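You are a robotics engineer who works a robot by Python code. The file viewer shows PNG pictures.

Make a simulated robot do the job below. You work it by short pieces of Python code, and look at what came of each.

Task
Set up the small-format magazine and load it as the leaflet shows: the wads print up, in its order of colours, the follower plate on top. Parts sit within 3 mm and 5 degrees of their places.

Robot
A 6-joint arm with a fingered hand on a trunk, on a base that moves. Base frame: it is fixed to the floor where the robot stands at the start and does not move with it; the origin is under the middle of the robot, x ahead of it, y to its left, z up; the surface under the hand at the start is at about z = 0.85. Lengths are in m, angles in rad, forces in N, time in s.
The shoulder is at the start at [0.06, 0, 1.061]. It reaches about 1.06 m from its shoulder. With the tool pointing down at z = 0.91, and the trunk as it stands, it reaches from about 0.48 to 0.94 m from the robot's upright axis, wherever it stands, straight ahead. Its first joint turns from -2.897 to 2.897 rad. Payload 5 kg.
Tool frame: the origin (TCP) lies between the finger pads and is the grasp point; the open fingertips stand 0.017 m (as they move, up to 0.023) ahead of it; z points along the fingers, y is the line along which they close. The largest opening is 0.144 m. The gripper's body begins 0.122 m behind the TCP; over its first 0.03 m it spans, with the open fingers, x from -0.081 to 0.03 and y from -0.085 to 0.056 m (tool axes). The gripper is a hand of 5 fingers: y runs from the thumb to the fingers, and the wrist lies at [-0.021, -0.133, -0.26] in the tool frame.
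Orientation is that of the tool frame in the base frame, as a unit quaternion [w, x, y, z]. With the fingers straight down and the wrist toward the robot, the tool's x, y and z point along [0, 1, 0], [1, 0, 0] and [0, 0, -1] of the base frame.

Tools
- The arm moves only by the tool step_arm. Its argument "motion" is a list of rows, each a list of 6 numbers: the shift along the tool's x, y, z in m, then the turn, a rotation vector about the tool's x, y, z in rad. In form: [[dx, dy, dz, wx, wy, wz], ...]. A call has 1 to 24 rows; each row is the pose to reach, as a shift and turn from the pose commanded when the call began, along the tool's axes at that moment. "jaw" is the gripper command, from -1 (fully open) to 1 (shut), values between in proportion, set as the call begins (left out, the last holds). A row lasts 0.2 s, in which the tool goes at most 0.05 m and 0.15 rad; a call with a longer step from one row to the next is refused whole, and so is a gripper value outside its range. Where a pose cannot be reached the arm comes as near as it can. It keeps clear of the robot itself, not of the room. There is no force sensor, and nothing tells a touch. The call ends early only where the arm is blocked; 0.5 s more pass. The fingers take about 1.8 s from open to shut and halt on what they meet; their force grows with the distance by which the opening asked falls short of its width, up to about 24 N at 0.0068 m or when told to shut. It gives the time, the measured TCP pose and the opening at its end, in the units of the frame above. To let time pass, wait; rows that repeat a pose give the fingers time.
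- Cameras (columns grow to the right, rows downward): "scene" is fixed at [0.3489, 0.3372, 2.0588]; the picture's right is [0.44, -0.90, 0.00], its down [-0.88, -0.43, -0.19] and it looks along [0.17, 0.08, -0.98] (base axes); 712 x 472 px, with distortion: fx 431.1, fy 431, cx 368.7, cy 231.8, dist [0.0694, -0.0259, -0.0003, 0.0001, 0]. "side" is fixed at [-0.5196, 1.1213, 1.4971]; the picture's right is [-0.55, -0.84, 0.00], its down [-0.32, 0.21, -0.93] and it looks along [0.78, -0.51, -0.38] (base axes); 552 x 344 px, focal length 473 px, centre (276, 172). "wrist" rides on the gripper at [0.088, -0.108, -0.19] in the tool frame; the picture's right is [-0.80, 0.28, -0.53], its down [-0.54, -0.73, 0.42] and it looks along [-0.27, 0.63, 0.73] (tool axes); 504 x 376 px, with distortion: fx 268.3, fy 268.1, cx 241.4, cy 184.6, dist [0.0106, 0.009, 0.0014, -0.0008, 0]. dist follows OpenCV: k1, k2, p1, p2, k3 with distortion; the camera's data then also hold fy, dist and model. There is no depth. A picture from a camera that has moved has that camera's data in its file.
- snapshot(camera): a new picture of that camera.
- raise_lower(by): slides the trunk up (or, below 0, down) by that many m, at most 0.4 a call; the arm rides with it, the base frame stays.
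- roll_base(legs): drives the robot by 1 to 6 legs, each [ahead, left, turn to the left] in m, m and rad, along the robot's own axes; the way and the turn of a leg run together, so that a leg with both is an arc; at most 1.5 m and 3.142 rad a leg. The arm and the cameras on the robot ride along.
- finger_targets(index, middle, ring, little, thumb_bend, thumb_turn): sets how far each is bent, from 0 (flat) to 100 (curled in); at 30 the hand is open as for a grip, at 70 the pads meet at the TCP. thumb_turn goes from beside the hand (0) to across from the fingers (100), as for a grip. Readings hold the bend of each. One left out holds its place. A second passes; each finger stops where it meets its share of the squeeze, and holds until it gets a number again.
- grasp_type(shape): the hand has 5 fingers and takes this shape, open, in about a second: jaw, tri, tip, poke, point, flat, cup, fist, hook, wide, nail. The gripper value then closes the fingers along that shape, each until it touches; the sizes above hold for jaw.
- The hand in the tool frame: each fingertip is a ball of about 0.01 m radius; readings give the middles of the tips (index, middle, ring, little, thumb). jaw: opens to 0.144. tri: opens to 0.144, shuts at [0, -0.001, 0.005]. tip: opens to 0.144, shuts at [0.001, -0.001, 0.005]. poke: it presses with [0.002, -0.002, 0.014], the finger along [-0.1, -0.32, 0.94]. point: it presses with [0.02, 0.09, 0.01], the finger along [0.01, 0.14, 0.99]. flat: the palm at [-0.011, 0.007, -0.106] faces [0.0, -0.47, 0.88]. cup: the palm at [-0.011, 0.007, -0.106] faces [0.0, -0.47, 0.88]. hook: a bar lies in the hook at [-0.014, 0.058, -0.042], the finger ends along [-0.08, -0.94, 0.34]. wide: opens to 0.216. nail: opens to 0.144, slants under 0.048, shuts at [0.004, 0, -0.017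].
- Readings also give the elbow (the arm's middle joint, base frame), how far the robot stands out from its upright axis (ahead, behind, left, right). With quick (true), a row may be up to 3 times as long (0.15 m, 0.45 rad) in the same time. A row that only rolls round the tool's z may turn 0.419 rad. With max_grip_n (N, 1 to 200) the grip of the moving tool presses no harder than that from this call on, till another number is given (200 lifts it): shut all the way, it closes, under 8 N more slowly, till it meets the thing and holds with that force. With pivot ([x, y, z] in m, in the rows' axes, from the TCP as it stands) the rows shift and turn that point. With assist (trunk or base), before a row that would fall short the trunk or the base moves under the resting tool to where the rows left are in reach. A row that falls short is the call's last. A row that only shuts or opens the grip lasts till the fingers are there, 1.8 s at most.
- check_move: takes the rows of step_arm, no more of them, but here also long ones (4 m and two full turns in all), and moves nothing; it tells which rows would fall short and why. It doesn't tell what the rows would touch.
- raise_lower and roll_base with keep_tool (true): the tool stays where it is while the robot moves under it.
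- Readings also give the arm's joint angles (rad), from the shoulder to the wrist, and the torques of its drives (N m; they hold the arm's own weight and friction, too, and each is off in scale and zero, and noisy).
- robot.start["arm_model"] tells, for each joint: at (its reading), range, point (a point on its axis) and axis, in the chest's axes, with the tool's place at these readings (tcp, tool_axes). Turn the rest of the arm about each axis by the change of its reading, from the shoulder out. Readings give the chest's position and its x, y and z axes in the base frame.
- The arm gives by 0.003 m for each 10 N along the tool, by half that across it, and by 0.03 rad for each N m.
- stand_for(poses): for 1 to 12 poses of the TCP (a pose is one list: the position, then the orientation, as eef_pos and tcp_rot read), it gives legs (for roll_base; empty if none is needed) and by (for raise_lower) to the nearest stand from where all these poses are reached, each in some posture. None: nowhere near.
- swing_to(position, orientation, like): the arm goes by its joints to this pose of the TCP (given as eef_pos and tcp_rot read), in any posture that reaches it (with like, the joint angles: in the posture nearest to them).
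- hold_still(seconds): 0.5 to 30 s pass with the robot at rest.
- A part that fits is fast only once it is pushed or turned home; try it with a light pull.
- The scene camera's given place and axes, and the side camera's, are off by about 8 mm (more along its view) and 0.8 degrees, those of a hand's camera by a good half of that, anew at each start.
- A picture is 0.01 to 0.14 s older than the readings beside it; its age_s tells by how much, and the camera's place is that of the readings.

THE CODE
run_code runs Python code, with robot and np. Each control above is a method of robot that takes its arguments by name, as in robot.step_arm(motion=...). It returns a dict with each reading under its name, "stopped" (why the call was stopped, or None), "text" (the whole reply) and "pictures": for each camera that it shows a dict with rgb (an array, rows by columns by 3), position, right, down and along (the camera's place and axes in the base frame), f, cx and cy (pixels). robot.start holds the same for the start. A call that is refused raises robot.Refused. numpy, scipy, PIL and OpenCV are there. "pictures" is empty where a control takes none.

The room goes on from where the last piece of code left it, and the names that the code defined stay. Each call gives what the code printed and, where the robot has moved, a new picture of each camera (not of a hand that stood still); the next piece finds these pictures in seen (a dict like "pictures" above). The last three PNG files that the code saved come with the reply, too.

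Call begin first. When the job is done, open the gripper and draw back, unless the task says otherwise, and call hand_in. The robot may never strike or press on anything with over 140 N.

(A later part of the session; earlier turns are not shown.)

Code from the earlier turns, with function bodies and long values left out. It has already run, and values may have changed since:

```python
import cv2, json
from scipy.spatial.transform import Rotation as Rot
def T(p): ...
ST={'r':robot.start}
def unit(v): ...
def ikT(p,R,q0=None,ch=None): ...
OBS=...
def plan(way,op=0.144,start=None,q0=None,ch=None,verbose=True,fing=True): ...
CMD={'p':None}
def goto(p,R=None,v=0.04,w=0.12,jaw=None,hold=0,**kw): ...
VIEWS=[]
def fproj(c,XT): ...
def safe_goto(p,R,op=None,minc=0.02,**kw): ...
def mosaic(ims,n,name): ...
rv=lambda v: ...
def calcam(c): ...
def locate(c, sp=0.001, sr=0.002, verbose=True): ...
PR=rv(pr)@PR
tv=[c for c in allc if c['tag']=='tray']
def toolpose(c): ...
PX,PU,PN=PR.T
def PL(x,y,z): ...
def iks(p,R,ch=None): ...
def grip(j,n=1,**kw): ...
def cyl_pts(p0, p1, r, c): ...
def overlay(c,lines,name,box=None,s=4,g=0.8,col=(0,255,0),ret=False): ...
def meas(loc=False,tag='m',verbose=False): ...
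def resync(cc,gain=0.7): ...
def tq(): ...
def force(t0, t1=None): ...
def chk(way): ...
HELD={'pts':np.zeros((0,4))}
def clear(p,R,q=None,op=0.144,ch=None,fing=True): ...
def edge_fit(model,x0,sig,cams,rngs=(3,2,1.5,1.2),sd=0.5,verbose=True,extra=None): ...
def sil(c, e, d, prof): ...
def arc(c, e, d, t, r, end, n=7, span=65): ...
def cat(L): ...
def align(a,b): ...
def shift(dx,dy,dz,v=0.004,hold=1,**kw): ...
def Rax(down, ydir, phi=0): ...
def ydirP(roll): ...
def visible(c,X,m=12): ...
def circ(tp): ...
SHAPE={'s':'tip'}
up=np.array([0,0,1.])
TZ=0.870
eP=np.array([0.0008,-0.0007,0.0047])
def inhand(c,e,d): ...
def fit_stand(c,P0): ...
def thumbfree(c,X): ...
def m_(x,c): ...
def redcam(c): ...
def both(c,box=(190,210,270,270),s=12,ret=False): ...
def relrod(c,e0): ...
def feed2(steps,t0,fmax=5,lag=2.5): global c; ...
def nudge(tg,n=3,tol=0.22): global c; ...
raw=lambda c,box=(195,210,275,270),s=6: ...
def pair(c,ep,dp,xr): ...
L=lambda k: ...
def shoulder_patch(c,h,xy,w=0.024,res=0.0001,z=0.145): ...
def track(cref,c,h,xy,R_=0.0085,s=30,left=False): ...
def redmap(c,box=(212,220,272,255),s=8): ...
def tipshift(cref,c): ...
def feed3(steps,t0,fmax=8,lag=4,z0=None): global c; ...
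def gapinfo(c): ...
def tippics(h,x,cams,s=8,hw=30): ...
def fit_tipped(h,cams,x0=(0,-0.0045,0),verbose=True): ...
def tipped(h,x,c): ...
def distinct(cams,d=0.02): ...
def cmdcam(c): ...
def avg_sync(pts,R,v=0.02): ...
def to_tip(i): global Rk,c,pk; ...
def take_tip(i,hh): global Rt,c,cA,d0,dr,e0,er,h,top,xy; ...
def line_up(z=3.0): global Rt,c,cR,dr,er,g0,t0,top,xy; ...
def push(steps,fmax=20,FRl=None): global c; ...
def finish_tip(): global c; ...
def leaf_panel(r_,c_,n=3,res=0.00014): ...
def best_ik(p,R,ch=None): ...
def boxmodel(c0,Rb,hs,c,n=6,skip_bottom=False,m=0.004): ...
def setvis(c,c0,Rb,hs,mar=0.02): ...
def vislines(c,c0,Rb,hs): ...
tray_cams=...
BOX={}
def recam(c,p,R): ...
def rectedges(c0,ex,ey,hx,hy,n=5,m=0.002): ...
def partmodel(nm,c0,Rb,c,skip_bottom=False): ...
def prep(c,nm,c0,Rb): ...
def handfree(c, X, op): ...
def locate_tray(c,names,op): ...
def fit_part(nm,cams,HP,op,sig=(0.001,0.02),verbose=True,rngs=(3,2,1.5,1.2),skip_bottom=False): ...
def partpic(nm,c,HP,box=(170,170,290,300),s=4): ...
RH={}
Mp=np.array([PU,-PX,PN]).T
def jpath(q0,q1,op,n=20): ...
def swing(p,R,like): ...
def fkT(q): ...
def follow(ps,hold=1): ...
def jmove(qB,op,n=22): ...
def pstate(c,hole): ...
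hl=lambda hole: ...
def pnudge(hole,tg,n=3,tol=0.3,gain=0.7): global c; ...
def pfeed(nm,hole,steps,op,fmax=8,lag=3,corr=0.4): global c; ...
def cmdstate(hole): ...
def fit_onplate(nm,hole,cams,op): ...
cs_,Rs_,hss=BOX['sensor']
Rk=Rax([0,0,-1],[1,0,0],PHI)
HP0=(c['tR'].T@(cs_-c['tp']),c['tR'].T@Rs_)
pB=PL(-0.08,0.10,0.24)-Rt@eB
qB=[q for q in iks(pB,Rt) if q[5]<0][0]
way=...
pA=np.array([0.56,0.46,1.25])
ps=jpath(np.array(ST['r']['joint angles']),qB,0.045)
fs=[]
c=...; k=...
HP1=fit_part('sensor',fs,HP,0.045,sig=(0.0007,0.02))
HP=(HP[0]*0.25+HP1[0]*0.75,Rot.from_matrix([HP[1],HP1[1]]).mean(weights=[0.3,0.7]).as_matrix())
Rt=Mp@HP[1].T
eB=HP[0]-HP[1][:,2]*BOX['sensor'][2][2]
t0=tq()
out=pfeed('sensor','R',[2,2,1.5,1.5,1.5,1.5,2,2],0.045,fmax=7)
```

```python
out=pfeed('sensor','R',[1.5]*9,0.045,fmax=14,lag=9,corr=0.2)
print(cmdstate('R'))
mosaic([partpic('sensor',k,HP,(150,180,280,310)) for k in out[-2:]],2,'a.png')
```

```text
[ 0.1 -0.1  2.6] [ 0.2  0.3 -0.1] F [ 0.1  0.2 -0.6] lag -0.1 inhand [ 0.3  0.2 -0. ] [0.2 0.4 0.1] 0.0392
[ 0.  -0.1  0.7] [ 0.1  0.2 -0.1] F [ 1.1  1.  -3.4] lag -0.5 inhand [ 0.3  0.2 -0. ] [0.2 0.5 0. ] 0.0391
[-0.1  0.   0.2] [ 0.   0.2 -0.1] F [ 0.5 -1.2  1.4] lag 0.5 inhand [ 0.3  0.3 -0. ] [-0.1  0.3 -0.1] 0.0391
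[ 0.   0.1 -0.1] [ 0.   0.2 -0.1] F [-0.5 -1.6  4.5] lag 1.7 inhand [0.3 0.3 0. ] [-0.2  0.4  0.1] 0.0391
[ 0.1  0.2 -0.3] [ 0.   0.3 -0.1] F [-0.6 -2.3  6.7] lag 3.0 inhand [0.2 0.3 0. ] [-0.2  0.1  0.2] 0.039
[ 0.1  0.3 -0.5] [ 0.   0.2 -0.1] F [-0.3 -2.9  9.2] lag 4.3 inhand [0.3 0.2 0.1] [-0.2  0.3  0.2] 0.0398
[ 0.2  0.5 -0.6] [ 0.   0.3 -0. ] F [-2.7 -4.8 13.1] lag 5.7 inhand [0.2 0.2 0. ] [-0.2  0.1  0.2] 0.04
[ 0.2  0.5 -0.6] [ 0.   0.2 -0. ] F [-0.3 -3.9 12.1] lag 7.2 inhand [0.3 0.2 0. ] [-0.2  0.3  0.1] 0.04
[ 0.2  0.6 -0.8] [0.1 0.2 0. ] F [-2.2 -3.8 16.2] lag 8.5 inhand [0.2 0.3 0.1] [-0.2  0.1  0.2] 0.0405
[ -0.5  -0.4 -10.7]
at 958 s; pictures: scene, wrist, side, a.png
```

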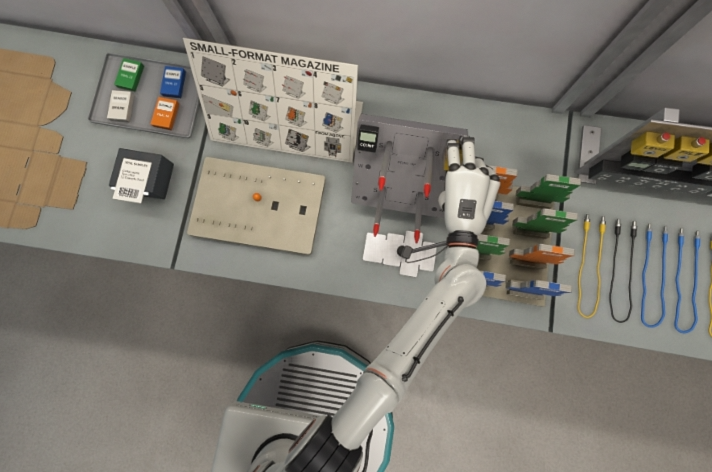

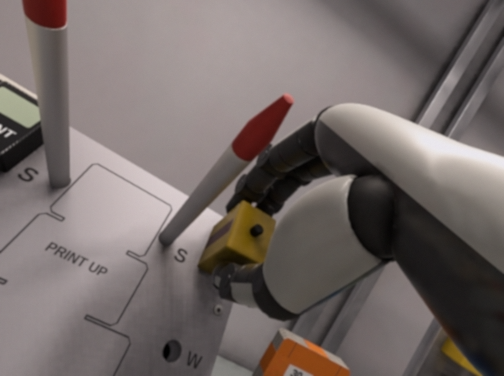

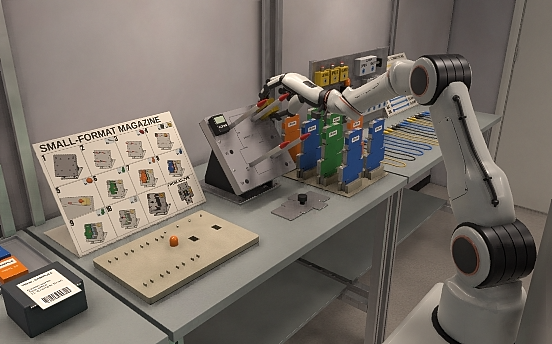

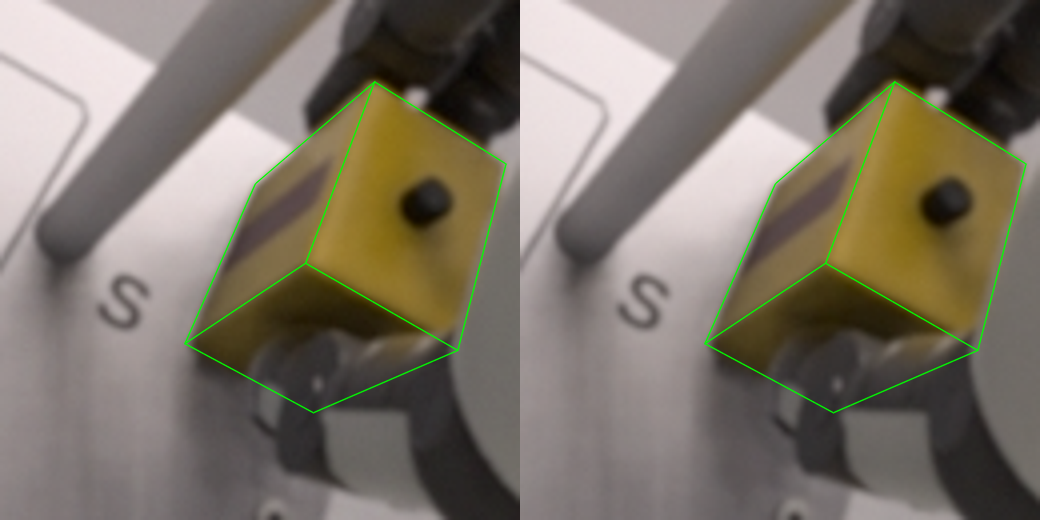

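```python
goto(PL(*RH['R'],-0.002)-Rt@eB,Rt,v=0.003,hold=1);c=meas(True);print(pstate(c,'R'),force(t0)@PR)
grip(0.12,6)
HELD['pts']=np.zeros((0,4))
goto(CMD['p']+PN*0.04,v=0.006,hold=1);c1=meas(True,verbose=True)
goto(CMD['p']+PN*0.05+PX*0.01,v=0.015,hold=1);c2=meas(True,verbose=True)
goto(PL(0.13,0.13,0.22)-Rt@eB,v=0.02,hold=1);c3=meas(True,verbose=True)
cc,Rc_=fit_onplate('sensor','R',[c1,c2,c3],0.063);SENS=(cc,Rc_)
mosaic([overlay(k,vislines(k,cc,Rc_,BOX['sensor'][2]),'',(int(u[0])-50,int(u[1])-50,int(u[0])+50,int(u[1])+50),5,ret=True) for k in (c1,c2,c3) for u in [np.clip(fproj(k,cc)[0],50,[450,325])]],3,'a.png')
OBS['sensor']=(PL(*RH['R'],0.034),PR,np.array([0.0175,0.0225,0.034]))
```

```text
(array([ 0.1,  0.4, -0.2]), array([-0. ,  0.3, -0.1])) [-0.7018 -1.3562  0.7471]
locate n=12 dp [-0.26  0.    0.25] dr [-0.01  0.03 -0.02] rms 0.13
locate n=11 dp [-0.04 -0.64 -0.78] dr [-0.07  0.05 -0.03] rms 0.06
locate n=6 dp [-0.09 -1.24 -0.12] dr [-0.07  0.02 -0.04] rms 0.08
fit [ 0.49  0.41 -0.09 -4.08  4.73  5.38] sd [0.12 0.23 0.45 5.84 3.36 4.55] n [45, 52, 56] rms 0.36
at 967 s; pictures: scene, wrist, side, a.png
```

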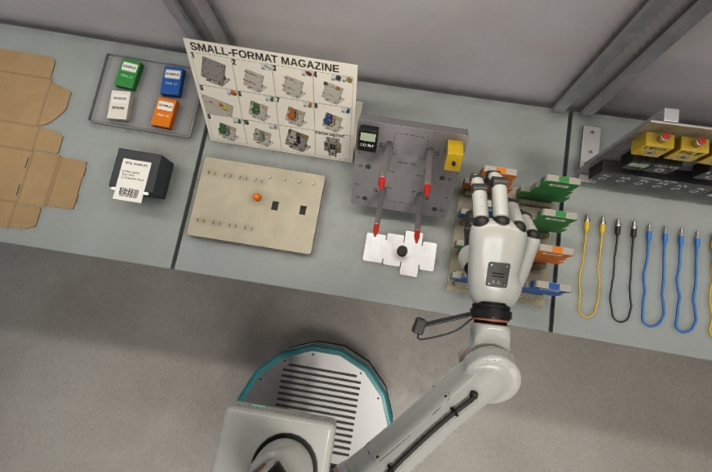

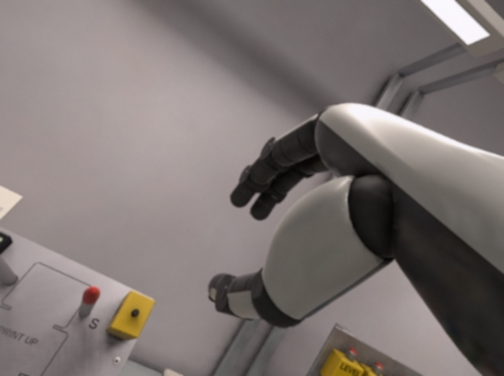

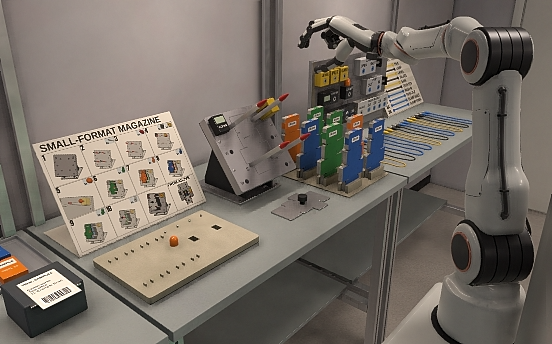

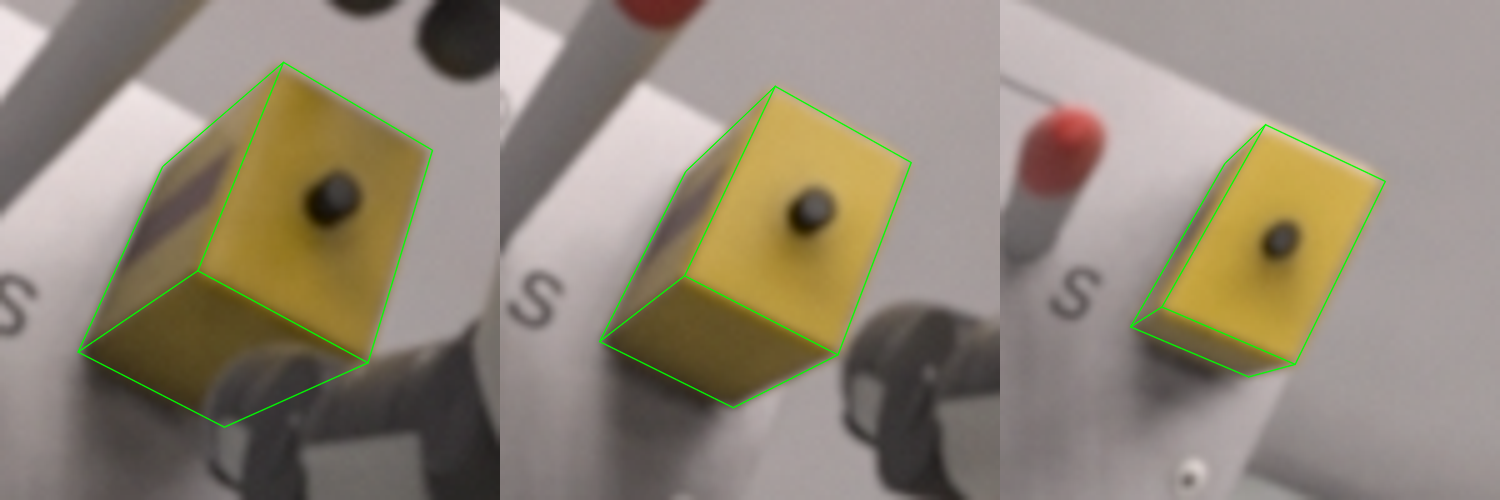

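```python
LP={'r':0.0105,'h1':0.0135,'H':0.024}
def lampmodel(e,d,c,LP=LP,base=True):
    r,h1,H=LP['r'],LP['h1'],LP['H'];b=H-h1
    L=[sil(c,e,d,[(t,r) for t in np.linspace(0.002,h1,4)])]
    o=T(c['position']);ce=e+d*h1;v=o-ce;vz=v@d;vp=v-d*vz;D=np.linalg.norm(vp);vp/=D;w=np.cross(d,vp)
    # silhouette of the half ellipsoid: scale to the unit sphere
    s=np.array([D/r,vz/b]);n=np.linalg.norm(s);s/=n;t=np.array([-s[1],s[0]]);a=np.radians(np.linspace(-78,78,13))[:,None];k=np.sqrt(1-1/n**2)
    P2=s/n+k*np.cos(a)*t;X=ce+vp*P2[:,:1]*r+d*P2[:,1:]*b+w*k*np.sin(a)*r
    Tn=-np.sin(a)*(vp*t[0]*r+d*t[1]*b)+w*np.cos(a)*r;L.append((X,Tn/np.linalg.norm(Tn,axis=1,keepdims=True)))
    if base:L.append(arc(c,e,d,0,r,-1,9,70))
    return cat(L)
def lamplines(e,d,c):
    X,_=lampmodel(e,d,c,LP);return [X[:4],X[4:8],X[8:21],X[21:]]
L0=np.array([0.6925,0.5885,TZ])
lv=list(tv)+distinct([calcam(v) for v in VIEWS if v['tag']=='m' and toolpose(v)[0][1]>0.4 and toolpose(v)[0][2]<1.0],0.03)
lv=[dict(k,mask=True,thr=0.01) for k in lv if visible(k,L0+[0,0,0.012],22)]
def m_(x,c): return lampmodel(L0+np.r_[x[:2],0],up,c,dict(r=0.0105+x[2],h1=0.0135+x[3],H=0.024+x[4]))
x=edge_fit(m_,np.zeros(5),[0.003,0.003,0.001,0.003,0.003],lv,rngs=(4,3,2,1.5))
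LAMP=L0+np.r_[x[:2],0];LP=dict(r=0.0105+x[2],h1=0.0135+x[3],H=0.024+x[4]);print(LAMP,LP)
ims=[]
for k in lv[:12]:
    u=np.clip(fproj(k,LAMP+[0,0,0.012])[0].astype(int),30,[473,345]);ims.append(overlay(k,lamplines(LAMP,up,k),'',(u[0]-30,u[1]-30,u[0]+30,u[1]+30),6,ret=True))
mosaic(ims,4,'a.png')
def studmodel(x,c,c0,Rb):
    e=c0+Rb@np.array([x[0],x[1],BOX['sensor'][2][2]]);d=Rb[:,2];r=0.0045+x[2];H=0.008+x[3]
    return cat([sil(c,e,d,[(t,r) for t in np.linspace(0.001,H-0.001,3)]),arc(c,e,d,H,r,1,5),arc(c,e,d,0,r,-1,5)])
cams=[dict(k,mask=True,thr=0.01) for k in tray_cams if visible(k,cs_+[0,0,0.035],15)]
xs=edge_fit(lambda x,c:studmodel(x,c,cs_,Rs_),np.zeros(4),[0.002,0.002,0.001,0.002],cams)
xs2=edge_fit(lambda x,c:studmodel(np.r_[x,xs[2:]],c,*SENS),np.zeros(2),[0.002,0.002],[c1,c2,c3])
SHAPE['s']='tip'
for roll in (90,105,120,135):
    R=Rax(-PN,ydirP(roll),25);p=PL(*RH['R'],0.061+0.0125)-R@eP;q,e_=ikT(p,R,np.array([0.2,0.3,0,1.26,-0.98,1.22,1.42]))
    print(roll,'%.4f'%e_,np.round(q,2),{k:v for k,v in clear(p,R,q,0.033).items() if v[0]<0.04})
```

```text
fit [ 0.59 -0.86  0.22 -0.78  0.96] sd [0.03 0.03 0.03 0.34 0.21] n [30, 30, 30, 30, 30, 30, 30, 23, 30, 30, 30, 30, 30, 30, 23, 30, 25, 30, 30] rms 0.37
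[0.6931 0.5876 0.87  ] {'r': np.float64(0.010718790675463384), 'h1': np.float64(0.012715497258507581), 'H': np.float64(0.024960699634185117)}
fit [-0.16  0.2  -0.4   0.04] sd [0.05 0.06 0.04 0.11] n [13, 16, 16, 16, 13, 16, 16, 16, 16, 9, 10, 12, 16] rms 0.41
fit [-0.51  0.25] sd [0.13 0.11] n [16, 16, 16] rms 0.19
90 0.0000 [ 0.24  0.64  0.    0.87 -0.96  1.3   1.26] {'rod_ur': (0.002, 20), 'sensor': (-0.001, 13)}
105 0.0000 [ 0.27  0.83  0.    0.49 -0.92  1.67  1.14] {'rod_ur': (0.012, 13), 'sensor': (-0.002, 13)}
120 0.0200 [ 0.31  1.05  0.    0.06 -0.96  2.07  1.04] {'rod_ur': (0.017, 13), 'sensor': (-0.003, 13)}
135 0.0388 [ 0.36  1.05  0.    0.06 -0.85  2.19  1.16] {'rod_ur': (0.017, 27), 'sensor': (-0.005, 11)}
at 967 s; pictures: a.png
```

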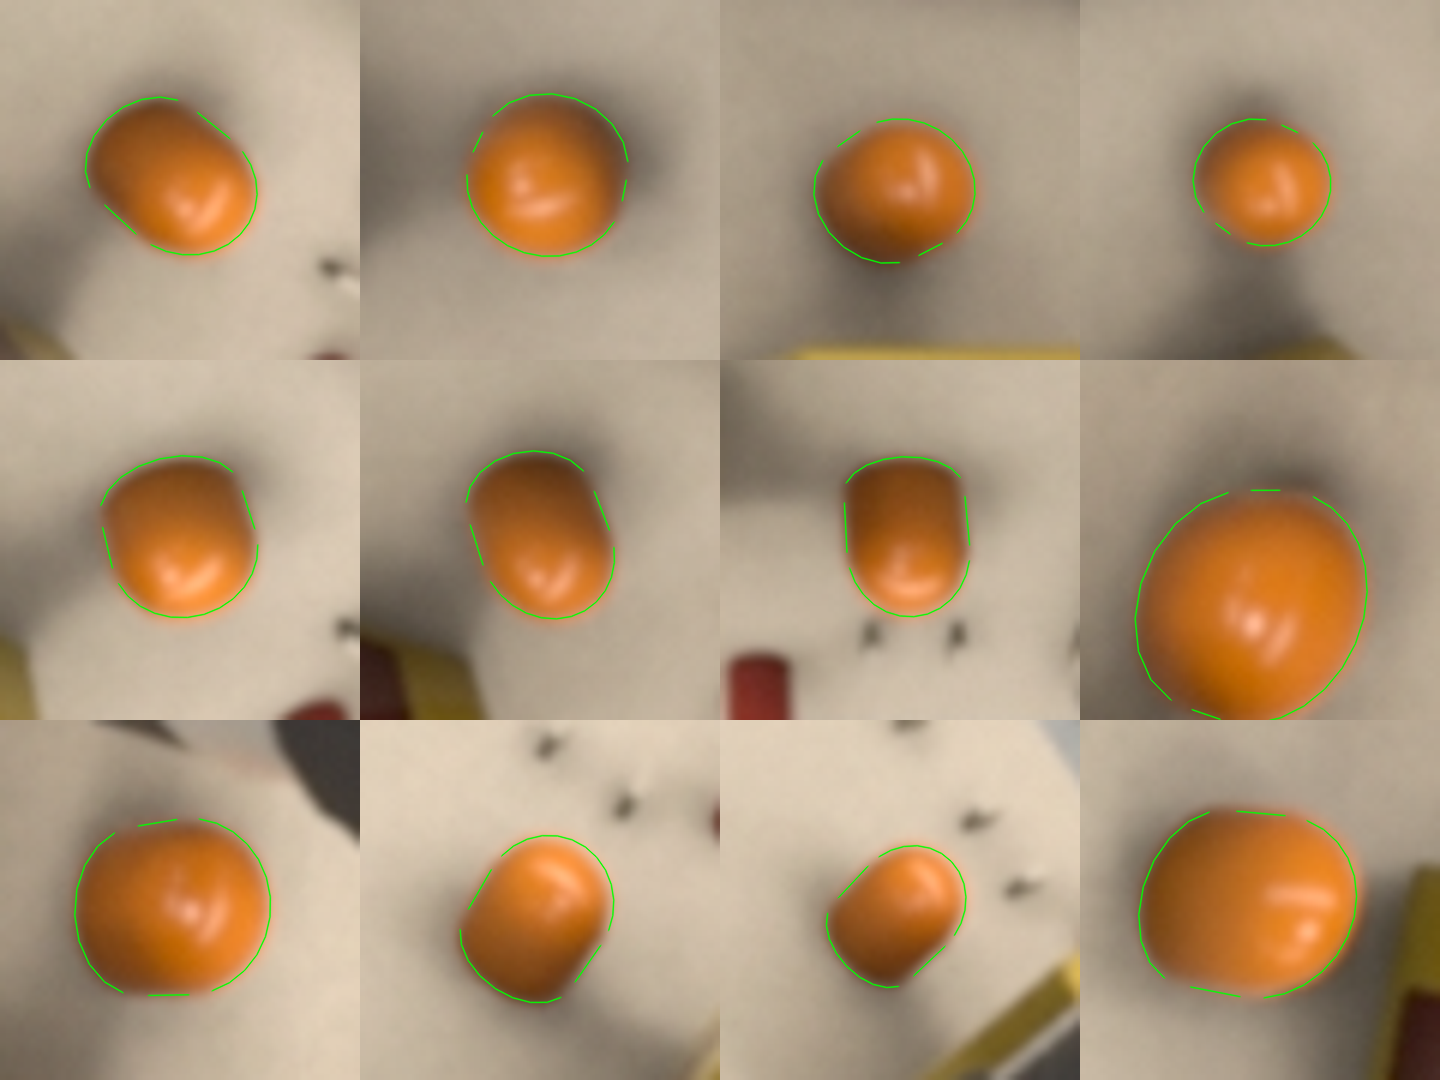

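```python
SHAPE['s']='tri'
OBS['lamp']=(LAMP+[0,0,0.0125],np.eye(3),np.array([0.0107,0.0107,0.0125]))
eL=np.array([0.0003,0.001,0.005])
Rk=Rax([0,0,-1],[1,0,0],0)@rv([np.radians(-2.5),0,0]);print('thumb vs finger height',(Rk@np.array([0,-0.019,0.004]))[2],(Rk@np.array([0,0.018,0.006]))[2])
pk=LAMP+[0,0,0.0125]-Rk@eL
safe_goto(PL(0.11,0.10,0.22)-Rt@eB,Rt,op=0.063,v=0.03);safe_goto(pB,Rt,op=0.063,v=0.03)
pA=np.array([0.56,0.46,1.25]);qA,e_=ikT(pA,Rk,np.array([-0.2,0.0,0,1.5,-0.4,1.1,0.1]));print(qA,e_)
jmove(qA,0.063);goto(pA,Rk,jaw=0.45,max_grip_n=6)
way=[(pk+[0,0,0.08],Rk),(pk,Rk)];plan(way,op=0.037)
goto(*way[0],v=0.035)
avg_sync([pk+[0,0,z] for z in (0.06,0.045,0.035,0.025,0.018)],Rk)
def fit_stand_l(c,P0,op):
    k=dict(c,mask=False,thr=0.01);s=handfree(k,lampmodel(P0,up,k,LP)[0],op)
    x=edge_fit(lambda x,c:[a[s] for a in lampmodel(P0+np.r_[x,0],up,c,LP)],[0,0],[0.003,0.003],[k]);return P0+np.r_[x,0]
for z in (0.010,0.004):
    goto(pk+[0,0,z],Rk,v=0.006,hold=1);c=cmdcam(meas(False));e=fit_stand_l(c,LAMP,0.037);CMD['p']=CMD['p']-(e-LAMP)*0.8
t0=tq();goto(pk,Rk,v=0.003,hold=1);k=meas(False);c=cmdcam(k);e=fit_stand_l(c,LAMP,0.037)
print('reading-cmd',np.round((k['tp']-CMD['p'])*1000,1),'point in tool',np.round(inhand(c,e+[0,0,0.0125],up)[0]*1000,2),np.round(c['tips'][[0,1,4]]*1000,1).tolist(),force(t0))
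overlay(c,lamplines(e,up,c),'a.png',(180,190,300,290),8)
```

```text
thumb vs finger height -0.004824961246268815 -0.005209140356915099
[-0.1531 -0.0625  0.      1.4362 -0.4621  1.2787 -0.1924] 9.202045066098849e-08
{'rod_ul': (0.083, 13)}
[-0.15 -0.08  0.    1.46 -0.46  1.26 -0.19]
ik 0.0000 dq 0.05 [-0.34  0.41  0.    1.55 -0.57  0.65  0.44] {'lamp': (0.058, 13)}
ik 0.0000 dq 0.06 [-0.34  0.49  0.    1.63 -0.67  0.48  0.65] {'table': (0.021, 13), 'tray': (0.001, 13), 'lamp': (0.006, 11)}
offsets [[-0.7, 0.3, -0.4], [-0.2, 0.2, -0.3], [-1.0, -0.1, -1.8], [-0.2, -0.3, -0.6], [-0.1, -0.8, -0.5]] [-0.05 -0.26 -0.02]
fit [0.73 1.52] sd [0.18 0.14] n [24] rms 0.16
fit [-0.81  0.5 ] sd [0.18 0.16] n [21] rms 0.16
fit [-0.94  0.06] sd [0.19 0.18] n [20] rms 0.20
reading-cmd [-0.4  1.   2.7] point in tool [0.36 0.06 4.96] [[12.1, 30.3, 5.6], [-12.2, 30.2, 6.1], [0.2, -31.0, 5.1]] [-0.6237 -0.1012  3.8387]
at 986 s; pictures: scene, wrist, side, a.png
```

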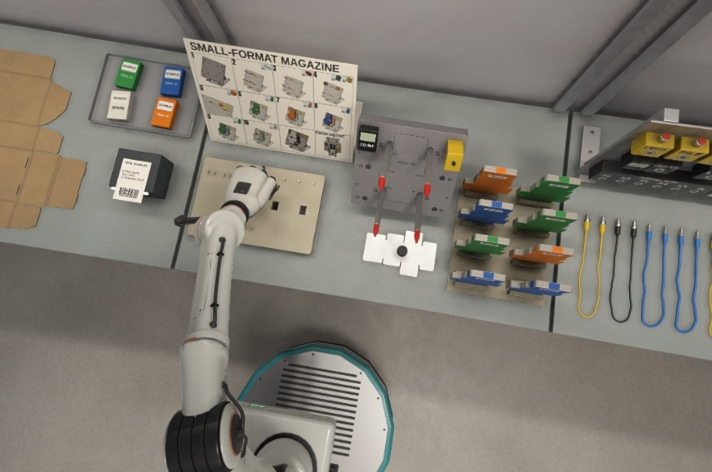

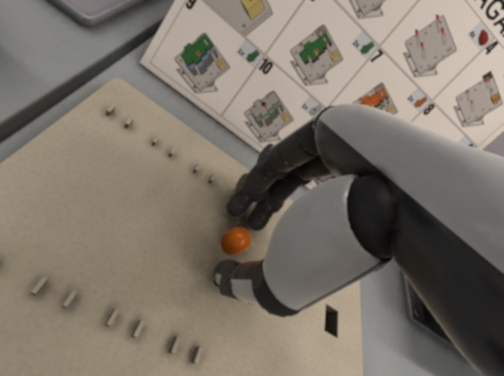

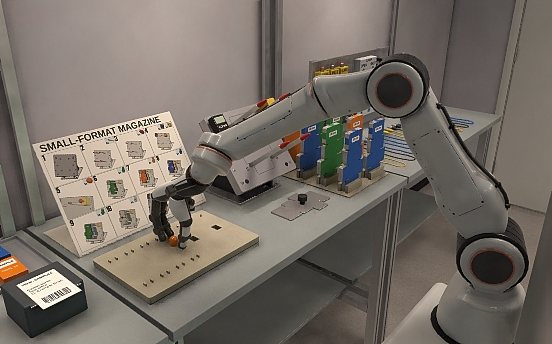

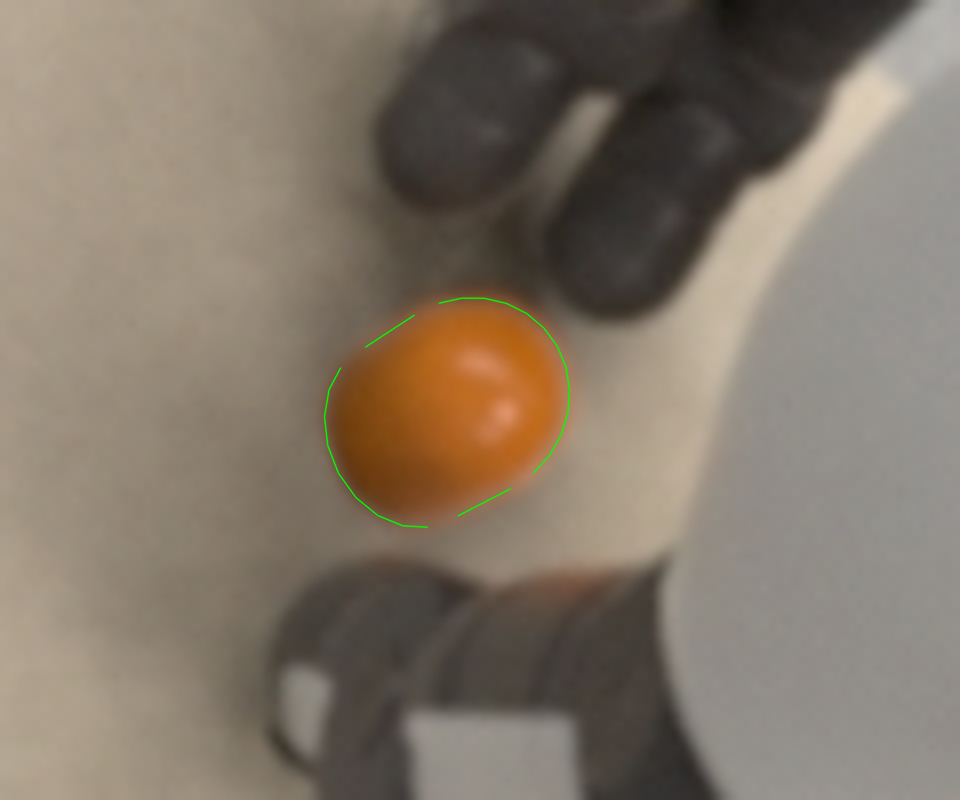

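```python
for i in range(2):
    goto(CMD['p']+[0,0,-0.001],v=0.003,hold=1);k=meas(False);c=cmdcam(k);e=fit_stand_l(c,LAMP,0.037)
    print('reading-cmd',np.round((k['tp']-CMD['p'])*1000,1),'ball height %.1f'%((k['tp']+k['tR']@eL)[2]*1000-870),np.round(fproj(c,e+[0,0,0.0125])[0],1),np.round(c['tips'][[0,1,4]]*1000,1).tolist(),np.round(force(t0),1))
```

```text
fit [-1.13 -0.04] sd [0.19 0.17] n [20] rms 0.20
reading-cmd [0.3 1.1 1.3] ball height 12.8 [238.4 239.2] [[12.1, 30.3, 5.6], [-12.2, 30.2, 6.1], [-0.7, -31.1, 3.4]] [0.2 1.  5.7]
fit [-1.56  0.58] sd [0.19 0.18] n [20] rms 0.22
reading-cmd [-0.9  0.7  3.3] ball height 13.8 [238.3 239. ] [[12.1, 30.3, 5.6], [-12.2, 30.2, 6.1], [-0.7, -31.1, 3.4]] [2.  0.8 6.6]
at 987 s; pictures: scene, wrist, side
```

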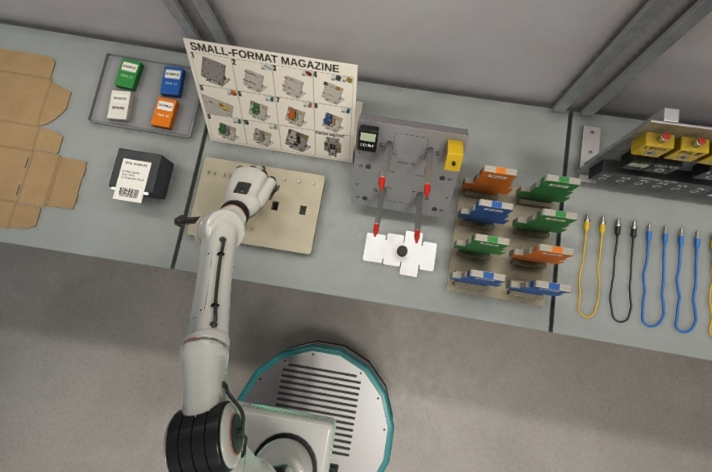

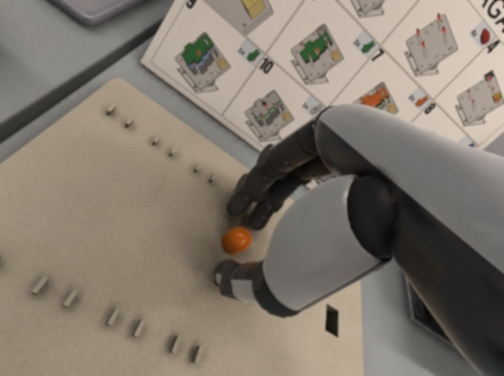

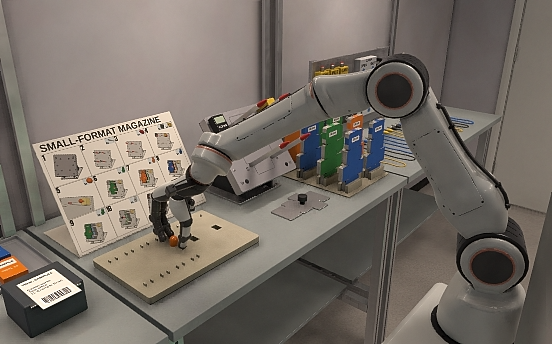

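```python
goto(CMD['p']+[0,0,0.0025],v=0.003,hold=1);k=meas(False);print(force(t0))
pz=CMD['p'].copy();pz[2]=TZ+0.0134-(Rk@eL)[2];c=recam(k,pz,CMD['R']);e=fit_stand_l(c,LAMP,0.037);e0_,d0_=inhand(c,e,up);print(np.round(e0_*1000,1),d0_)
def ovl(c,e0,d0,box=(205,210,270,270),s=7): return overlay(c,lamplines(c['tp']+c['tR']@e0,c['tR']@d0,c),'',box,s,ret=True)
fs=[c]
grip(1.0,8,max_grip_n=6);fs.append(meas(False));print(ST['r']['opening'],np.round(fs[-1]['tips'][[0,1,4]]*1000,1).tolist())
grip(1.0,6,max_grip_n=12);fs.append(meas(False));print(ST['r']['opening'],np.round(fs[-1]['tips'][[0,1,4]]*1000,1).tolist())
goto(CMD['p']+[0,0,0.004],v=0.002,hold=1);fs.append(meas(False));print(ST['r']['opening'],np.round(fs[-1]['tips'][[0,1,4]]*1000,1).tolist())
mosaic([ovl(k,e0_,d0_) for k in fs],2,'a.png')
```

```text
[1.6155 0.7217 2.7689]
fit [ 0.03 -0.33] sd [0.18 0.17] n [21] rms 0.18
[-0.   0.4 18.4] [ 0.      0.0436 -0.999 ]
0.0108 [[13.6, 11.1, 6.0], [-12.3, 16.1, 6.4], [-0.1, -22.0, 3.6]]
0.0096 [[12.2, 10.9, 6.3], [-13.5, 14.4, 5.0], [-0.1, -20.5, 3.7]]
0.0091 [[13.5, 9.9, 5.6], [-13.0, 14.9, 6.5], [-0.2, -20.3, 4.9]]
at 993 s; pictures: scene, wrist, side, a.png
```

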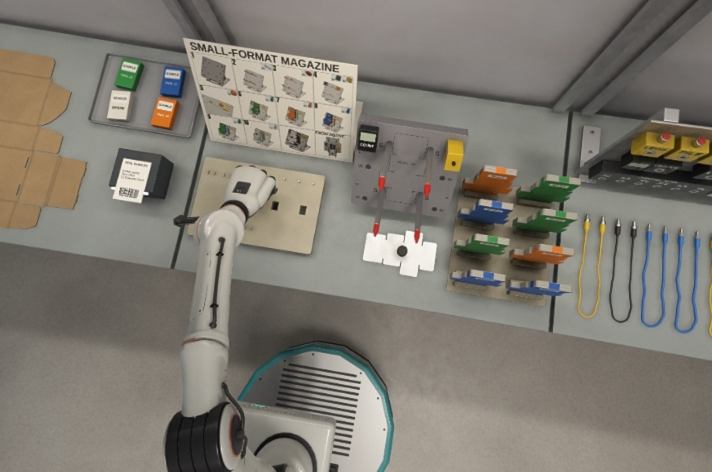

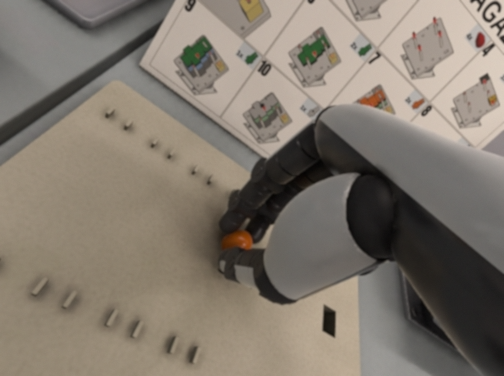

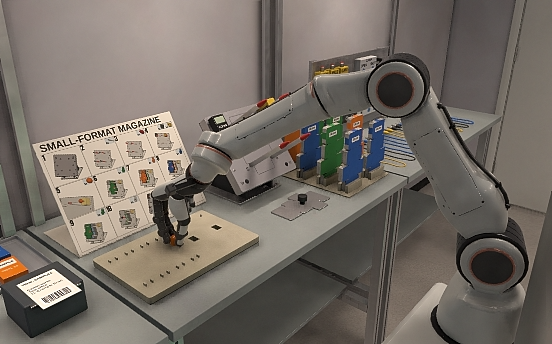

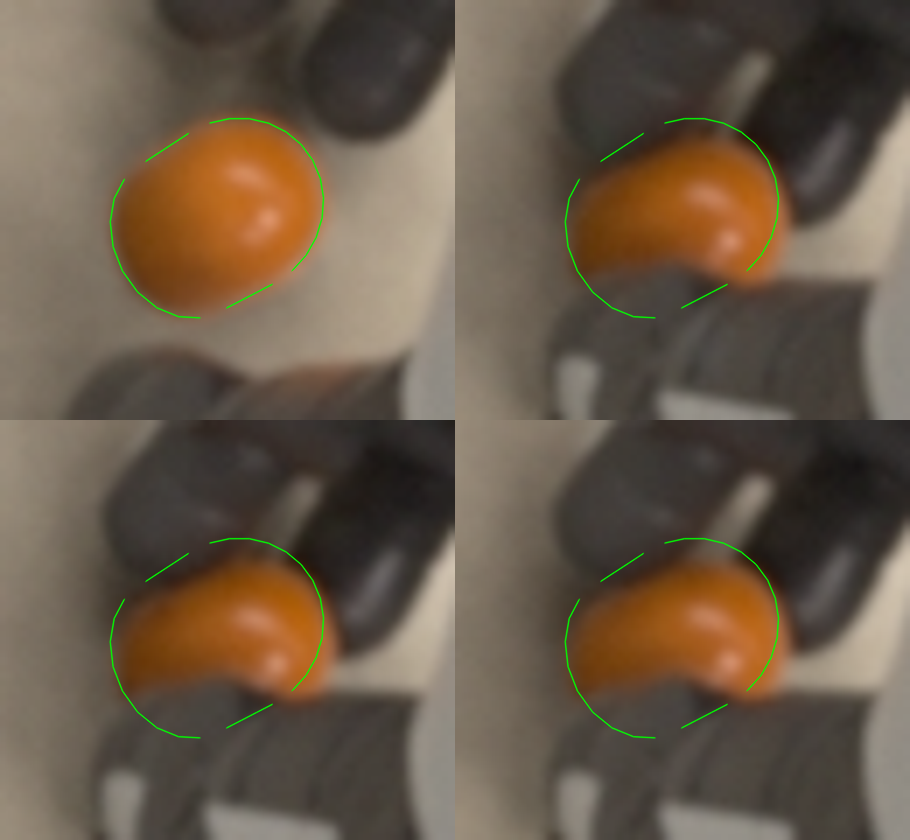

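```python
goto(CMD['p']+[0,0,0.010],v=0.003,hold=1);fs=[meas(False)]
goto(CMD['p']+[0,0,0.04],v=0.01,hold=1);fs.append(meas(False))
goto(CMD['p']+[-0.05,-0.03,0.10],v=0.02,hold=1);fs.append(meas(False))
print(ST['r']['opening'],np.round(fs[-1]['tips'][[0,1,4]]*1000,1).tolist(),circ(fs[-1]['tips']))
def lampfree(c,X):
    u=fproj(c,X);P_=np.array([(217,252),(224,247.5),(238,245),(246,248),(250,248),(266,248),(266,290),(217,290)],np.float32)
    return np.array([cv2.pointPolygonTest(P_,(float(a),float(b)),False)<0 for a,b in u])
def fit_lamp(cams,e0,d0,sig=(0.001,0.001,0.0005,0.06,0.06),verbose=True,rngs=(3,2,1.5,1.2)):
    ey=unit(np.array([0,1.,0])-d0*d0[1]);ex=np.cross(ey,-d0)
    def par(x):
        d=unit(d0+ex*x[3]+ey*x[4]);g=e0+d0*0.0125+ex*x[0]+ey*x[1]+d0*x[2];return g-d*0.0125,d
    cams=[redcam(c) for c in cams]
    for c in cams:c['sel']=lampfree(c,lampmodel(c['tp']+c['tR']@e0,c['tR']@d0,c,LP)[0])
    def model(x,c):
        e,d=par(x);X,Tn=lampmodel(c['tp']+c['tR']@e,c['tR']@d,c,LP);return X[c['sel']],Tn[c['sel']]
    return par(edge_fit(model,np.zeros(5),sig,cams,verbose=verbose,rngs=rngs))
e1=e0_+[-0.002,-0.0018,0]
for k in fs:e0,d0=fit_lamp([k],e1,d0_);print(np.round(e0*1000,1),np.round(np.degrees(d0[:2]),1))
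e0,d0=fit_lamp(fs,e1,d0_)
mosaic([ovl(k,e0,d0) for k in fs]+[raw(fs[-1],(205,210,270,270),7)],2,'a.png')
```

```text
0.0089 [[12.3, 10.3, 5.5], [-11.9, 15.3, 5.3], [-0.2, -20.3, 4.9]] (array([-0.0027, -0.0014,  0.0052]), np.float64(0.019058603232002282))
fit [ -0.1   -0.42  -0.05 -46.5   -8.5 ] sd [ 0.3   0.37  0.46 33.54 45.42] n [18] rms 0.35
[-1.5 -1.7 18.4] [-2.7  2. ]
fit [ -0.1   -0.51  -0.1  -22.44   9.03] sd [ 0.29  0.37  0.46 31.67 42.27] n [18] rms 0.29
[-1.8 -2.  18.5] [-1.3  3. ]
fit [ -0.31  -0.51  -0.07 -24.1    8.56] sd [ 0.29  0.37  0.46 31.71 43.25] n [18] rms 0.31
[-2.  -2.  18.4] [-1.4  3. ]
fit [ -0.22  -0.48  -0.17 -35.65  14.33] sd [ 0.25  0.33  0.46 22.2  32.65] n [19, 18, 18] rms 0.33
at 997 s; pictures: scene, wrist, side, a.png
```

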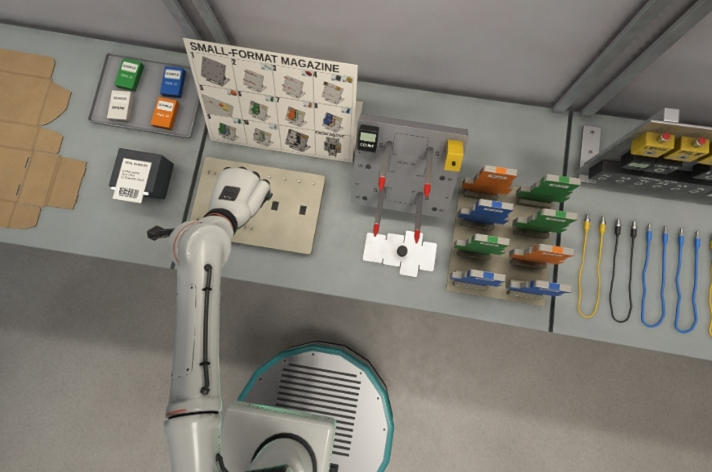

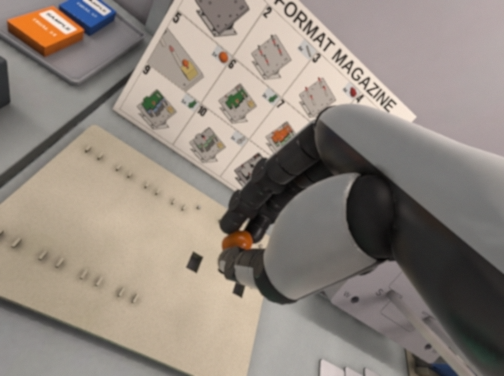

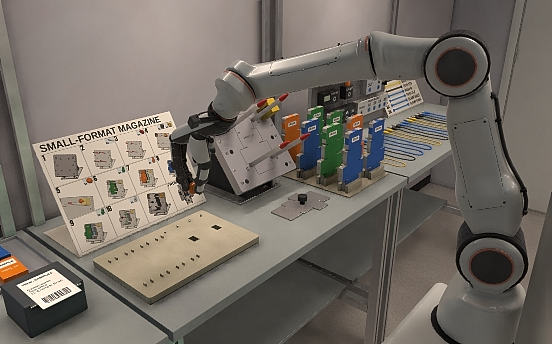

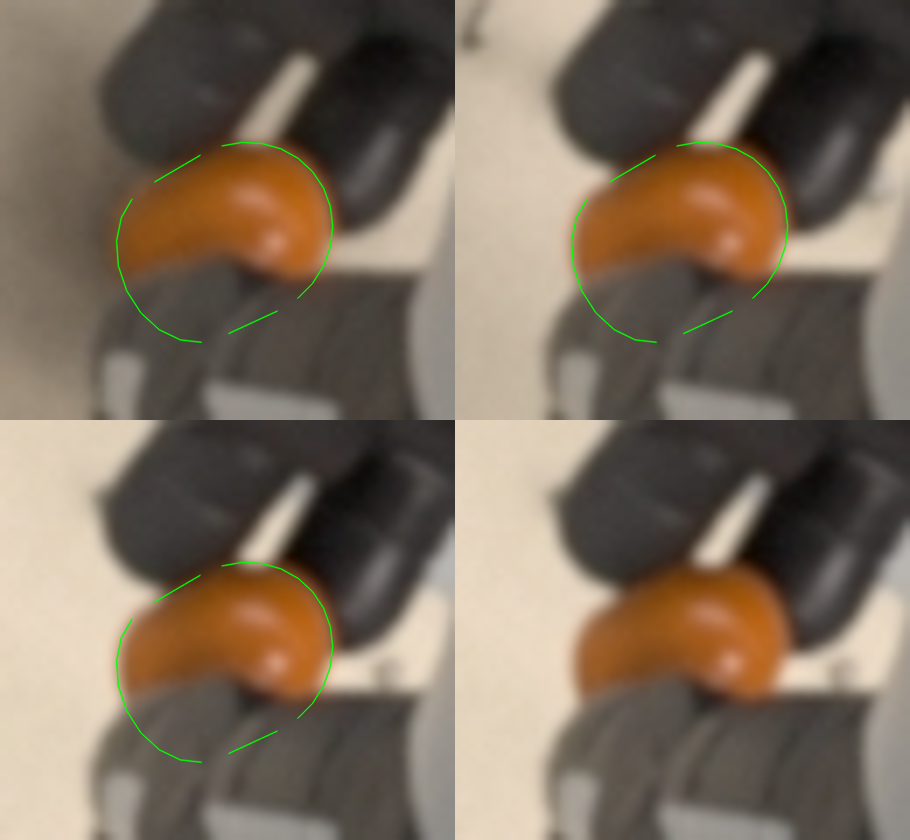

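```python
del OBS['lamp']
d0=unit(d0+d0_*0.5);
R0=Rax(-PN,PU,0);Rt=align(R0@d0,PN)@R0
HELD['pts']=np.array([np.r_[e0+d0*0.011,0.014]])
SX=RH['R']+[0.0003,0.0001];top=PL(*SX,0.069);dr=PN
pA=np.array([0.56,0.46,1.25]);safe_goto(pA,Rk,op=0.02,v=0.035,hold=1)
pB=PL(-0.08,0.10,0.26)-Rt@e0;qB=[q for q in iks(pB,Rt) if q[5]<0][0];print(qB)
way=[(PL(0.11,0.10,0.23)-Rt@e0,Rt),(PL(0.108,0.079,0.14)-Rt@e0,Rt),(top+PN*0.03-Rt@e0,Rt)]
ok,_=plan(way+[(top-PN*0.008-Rt@e0,Rt)],op=0.02,start=(pB,Rt),q0=qB);assert ok
ps=jpath(np.array(ST['r']['joint angles']),qB,0.02)
assert min(min(v[0] for v in clear(p,R,None,0.02).values()) for p,R in ps)>0.04
jmove(qB,0.02);goto(pB,Rt,hold=1);assert ST['r']['joint angles'][5]<0
fs=[]
for p,R in way:
    goto(p,R,v=0.025,hold=1);c=meas(True,verbose=True);resync(c,0.8);fs.append(c)
goto(top+PN*0.015-Rt@e0,Rt,v=0.01,hold=1);c=meas(True);fs.append(c);print(relrod(c,e0),ST['r']['opening'],circ(c['tips']))
for k in fs:ee,dd=fit_lamp([k],e0,d0,sig=(0.0007,0.0007,0.0005,0.04,0.04));print(np.round(ee*1000,1),np.round(np.degrees(dd[:2]),1))
def lp(c,box=(195,205,275,275),s=6):return overlay(c,lamplines(c['tp']+c['tR']@e0,c['tR']@d0,c)+cyl_pts(top-PN*0.008,top,0.0041,c),'',box,s,ret=True)
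mosaic([lp(k) for k in fs],2,'a.png')
```

```text
[ 0.3411 -0.2588  0.      2.0918 -0.7167 -0.5083  0.9246]
ik 0.0000 dq 0.06 [ 0.71  0.08  0.    1.79 -0.95 -0.89  1.3 ] {'rod_ur': (0.059, 28)}
ik 0.0000 dq 0.05 [ 0.64  0.26  0.    1.75 -0.76 -0.89  1.08] {'rod_ur': (0.035, 11)}
ik 0.0000 dq 0.03 [ 0.59  0.34  0.    1.7  -0.69 -0.88  1.  ] {'rod_ur': (0.03, 11), 'sensor': (0.028, 28)}
ik 0.0000 dq 0.05 [ 0.56  0.43  0.    1.63 -0.64 -0.87  0.95] {'plate': (0.058, 28), 'rod_ur': (0.017, 8), 'sensor': (-0.01, 28)}
{'rod_ul': (0.073, 28)}
{'rod_ul': (0.073, 28)}
[ 0.34 -0.26  0.    2.09 -0.71 -0.5   0.92]
locate n=9 dp [ 0.1  -0.8  -0.83] dr [-0.04  0.04 -0.04] rms 0.05
locate n=11 dp [ 0.2  -0.02  0.68] dr [-0.   -0.02 -0.03] rms 0.05
locate n=11 dp [ 0.59 -0.55 -0.48] dr [ 0.03 -0.01 -0.08] rms 0.05
[-0.1802 -0.3795 15.3984] 0.009 (array([-0.0024, -0.0014,  0.0051]), np.float64(0.019285133965806507))
fit [-0.59  0.22  0.19  1.81 -2.86] sd [ 0.29  0.35  0.43 27.63 33.5 ] n [18] rms 0.34
[-2.4 -1.7 18.4] [-1.3  2.9]
fit [-0.66  0.03  0.15 12.27  7.93] sd [ 0.29  0.35  0.43 27.92 34.07] n [19] rms 0.38
[-2.6 -2.1 18.4] [-0.7  3.5]
fit [-0.55  0.17  0.15 17.04  1.14] sd [ 0.3   0.37  0.43 28.16 34.55] n [17] rms 0.37
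[-2.6 -1.9 18.4] [-0.4  3.1]
fit [-0.41  0.42  0.24  8.14 12.42] sd [ 0.3   0.37  0.43 28.05 34.85] n [17] rms 0.34
[-2.3 -1.7 18.3] [-0.9  3.8]
at 1012 s; pictures: scene, wrist, side, a.png
```

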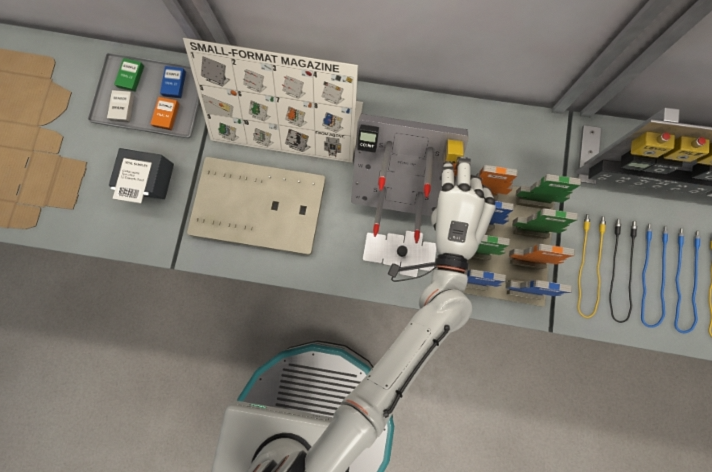

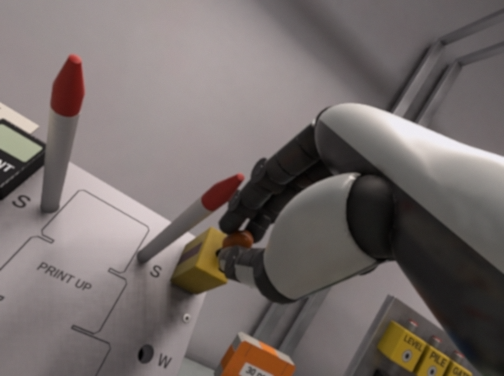

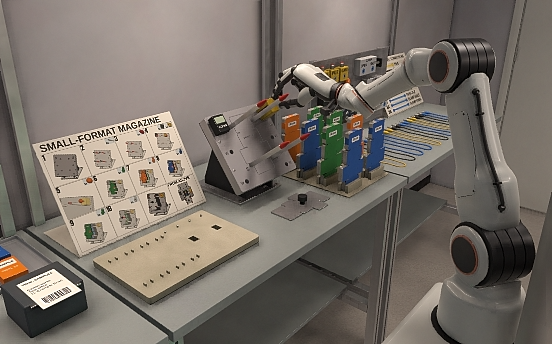

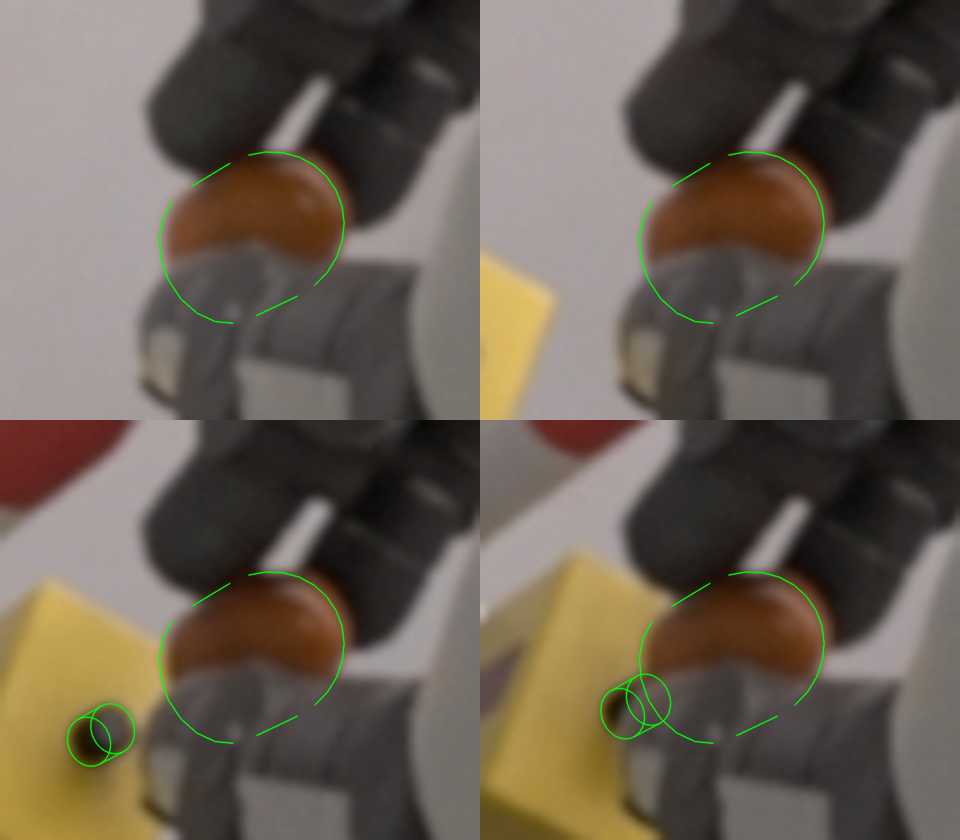

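```python
e0,d0=fit_lamp(fs,e0,d0,sig=(0.0007,0.0007,0.0004,0.02,0.02));Rt=align(R0@d0,PN)@R0
goto(top+PN*0.006-Rt@e0,Rt,v=0.004,hold=1);nudge((0,0,3.5),n=3,tol=0.35);t0=tq();cR=c
def lpush(steps,fmax=10,corr=0.3):
    global c
    out=[]
    for s in steps:
        r_=relrod(c,e0);shift(-corr*np.clip(r_[0],-1,1),-corr*np.clip(r_[1],-1,1),-s,v=0.003);c=meas(True);F=force(t0)@PR;r_=relrod(c,e0);out.append(c)
        ee,dd=fit_lamp([c],e0,d0,sig=(0.0005,0.0005,0.001,0.04,0.04),verbose=False)
        print('cmd %.1f'%relrod(dict(tp=CMD['p'],tR=CMD['R']),e0)[2],np.round(r_,1),'F',np.round(F,1),'lamp',np.round(relrod(c,ee),1),np.round(np.degrees(dd-d0)[:2],1),ST['r']['opening'])
        if F[2]>fmax or ST['r']['opening']<0.005:break
    mosaic([lp(k) for k in out[-6:]],3,'a.png');return out
out=lpush([1.5]*11,fmax=10)
```

```text
fit [-0.67  0.27  0.13  2.05  2.59] sd [ 0.2   0.27  0.35 14.42 17.19] n [18, 18, 16, 16] rms 0.33
at [-0.09 -0.26  3.42] 3
cmd 2.1 [ 0.3 -0.5  1.7] F [ 0.4  0.8 -2.8] lamp [ 0.2 -0.6  1.8] [0.  0.8] 0.009
cmd 0.6 [0.8 0.2 0.7] F [-0.9 -1.2  0.8] lamp [0.7 0.2 0.9] [0.5 0.8] 0.0099
cmd -0.9 [-0.3  0.2 -0.7] F [ 0.2 -0.3  0.4] lamp [-0.2  0.1 -0.4] [0.8 1. ] 0.0092
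cmd -2.4 [-0.  -0.4 -2.9] F [ 1.4  0.5 -2.4] lamp [ 0.1 -0.4 -3. ] [0.7 0.3] 0.0091
cmd -3.9 [ 0.1 -0.5 -4.8] F [ 1.3  1.  -3. ] lamp [ 0.2 -0.5 -4.7] [0.8 0.6] 0.0101
cmd -5.4 [-0.3 -0.4 -6. ] F [ 0.7 -1.5 -0.4] lamp [-0.4 -0.4 -5.9] [0.2 0.4] 0.0102
cmd -6.9 [ 0.  -0.2 -6.4] F [-0.7 -5.2  3.5] lamp [-0.2 -0.1 -6.5] [-0.3 -0.1] 0.0098
cmd -8.4 [-0.  -0.3 -6.4] F [-1.3 -4.7  5.2] lamp [ 0.1 -0.4 -6.5] [0.4 0.4] 0.0088
cmd -9.9 [-0.  -0.3 -6.4] F [-0.7 -6.   8.8] lamp [ 0.  -0.4 -6.6] [0.1 0.3] 0.0088
cmd -11.4 [-0.1 -0.3 -6.6] F [-0.5 -7.1 12.7] lamp [-0.1 -0.3 -6.7] [-0.3  0.1] 0.0088
at 1022 s; pictures: scene, wrist, side, a.png
```

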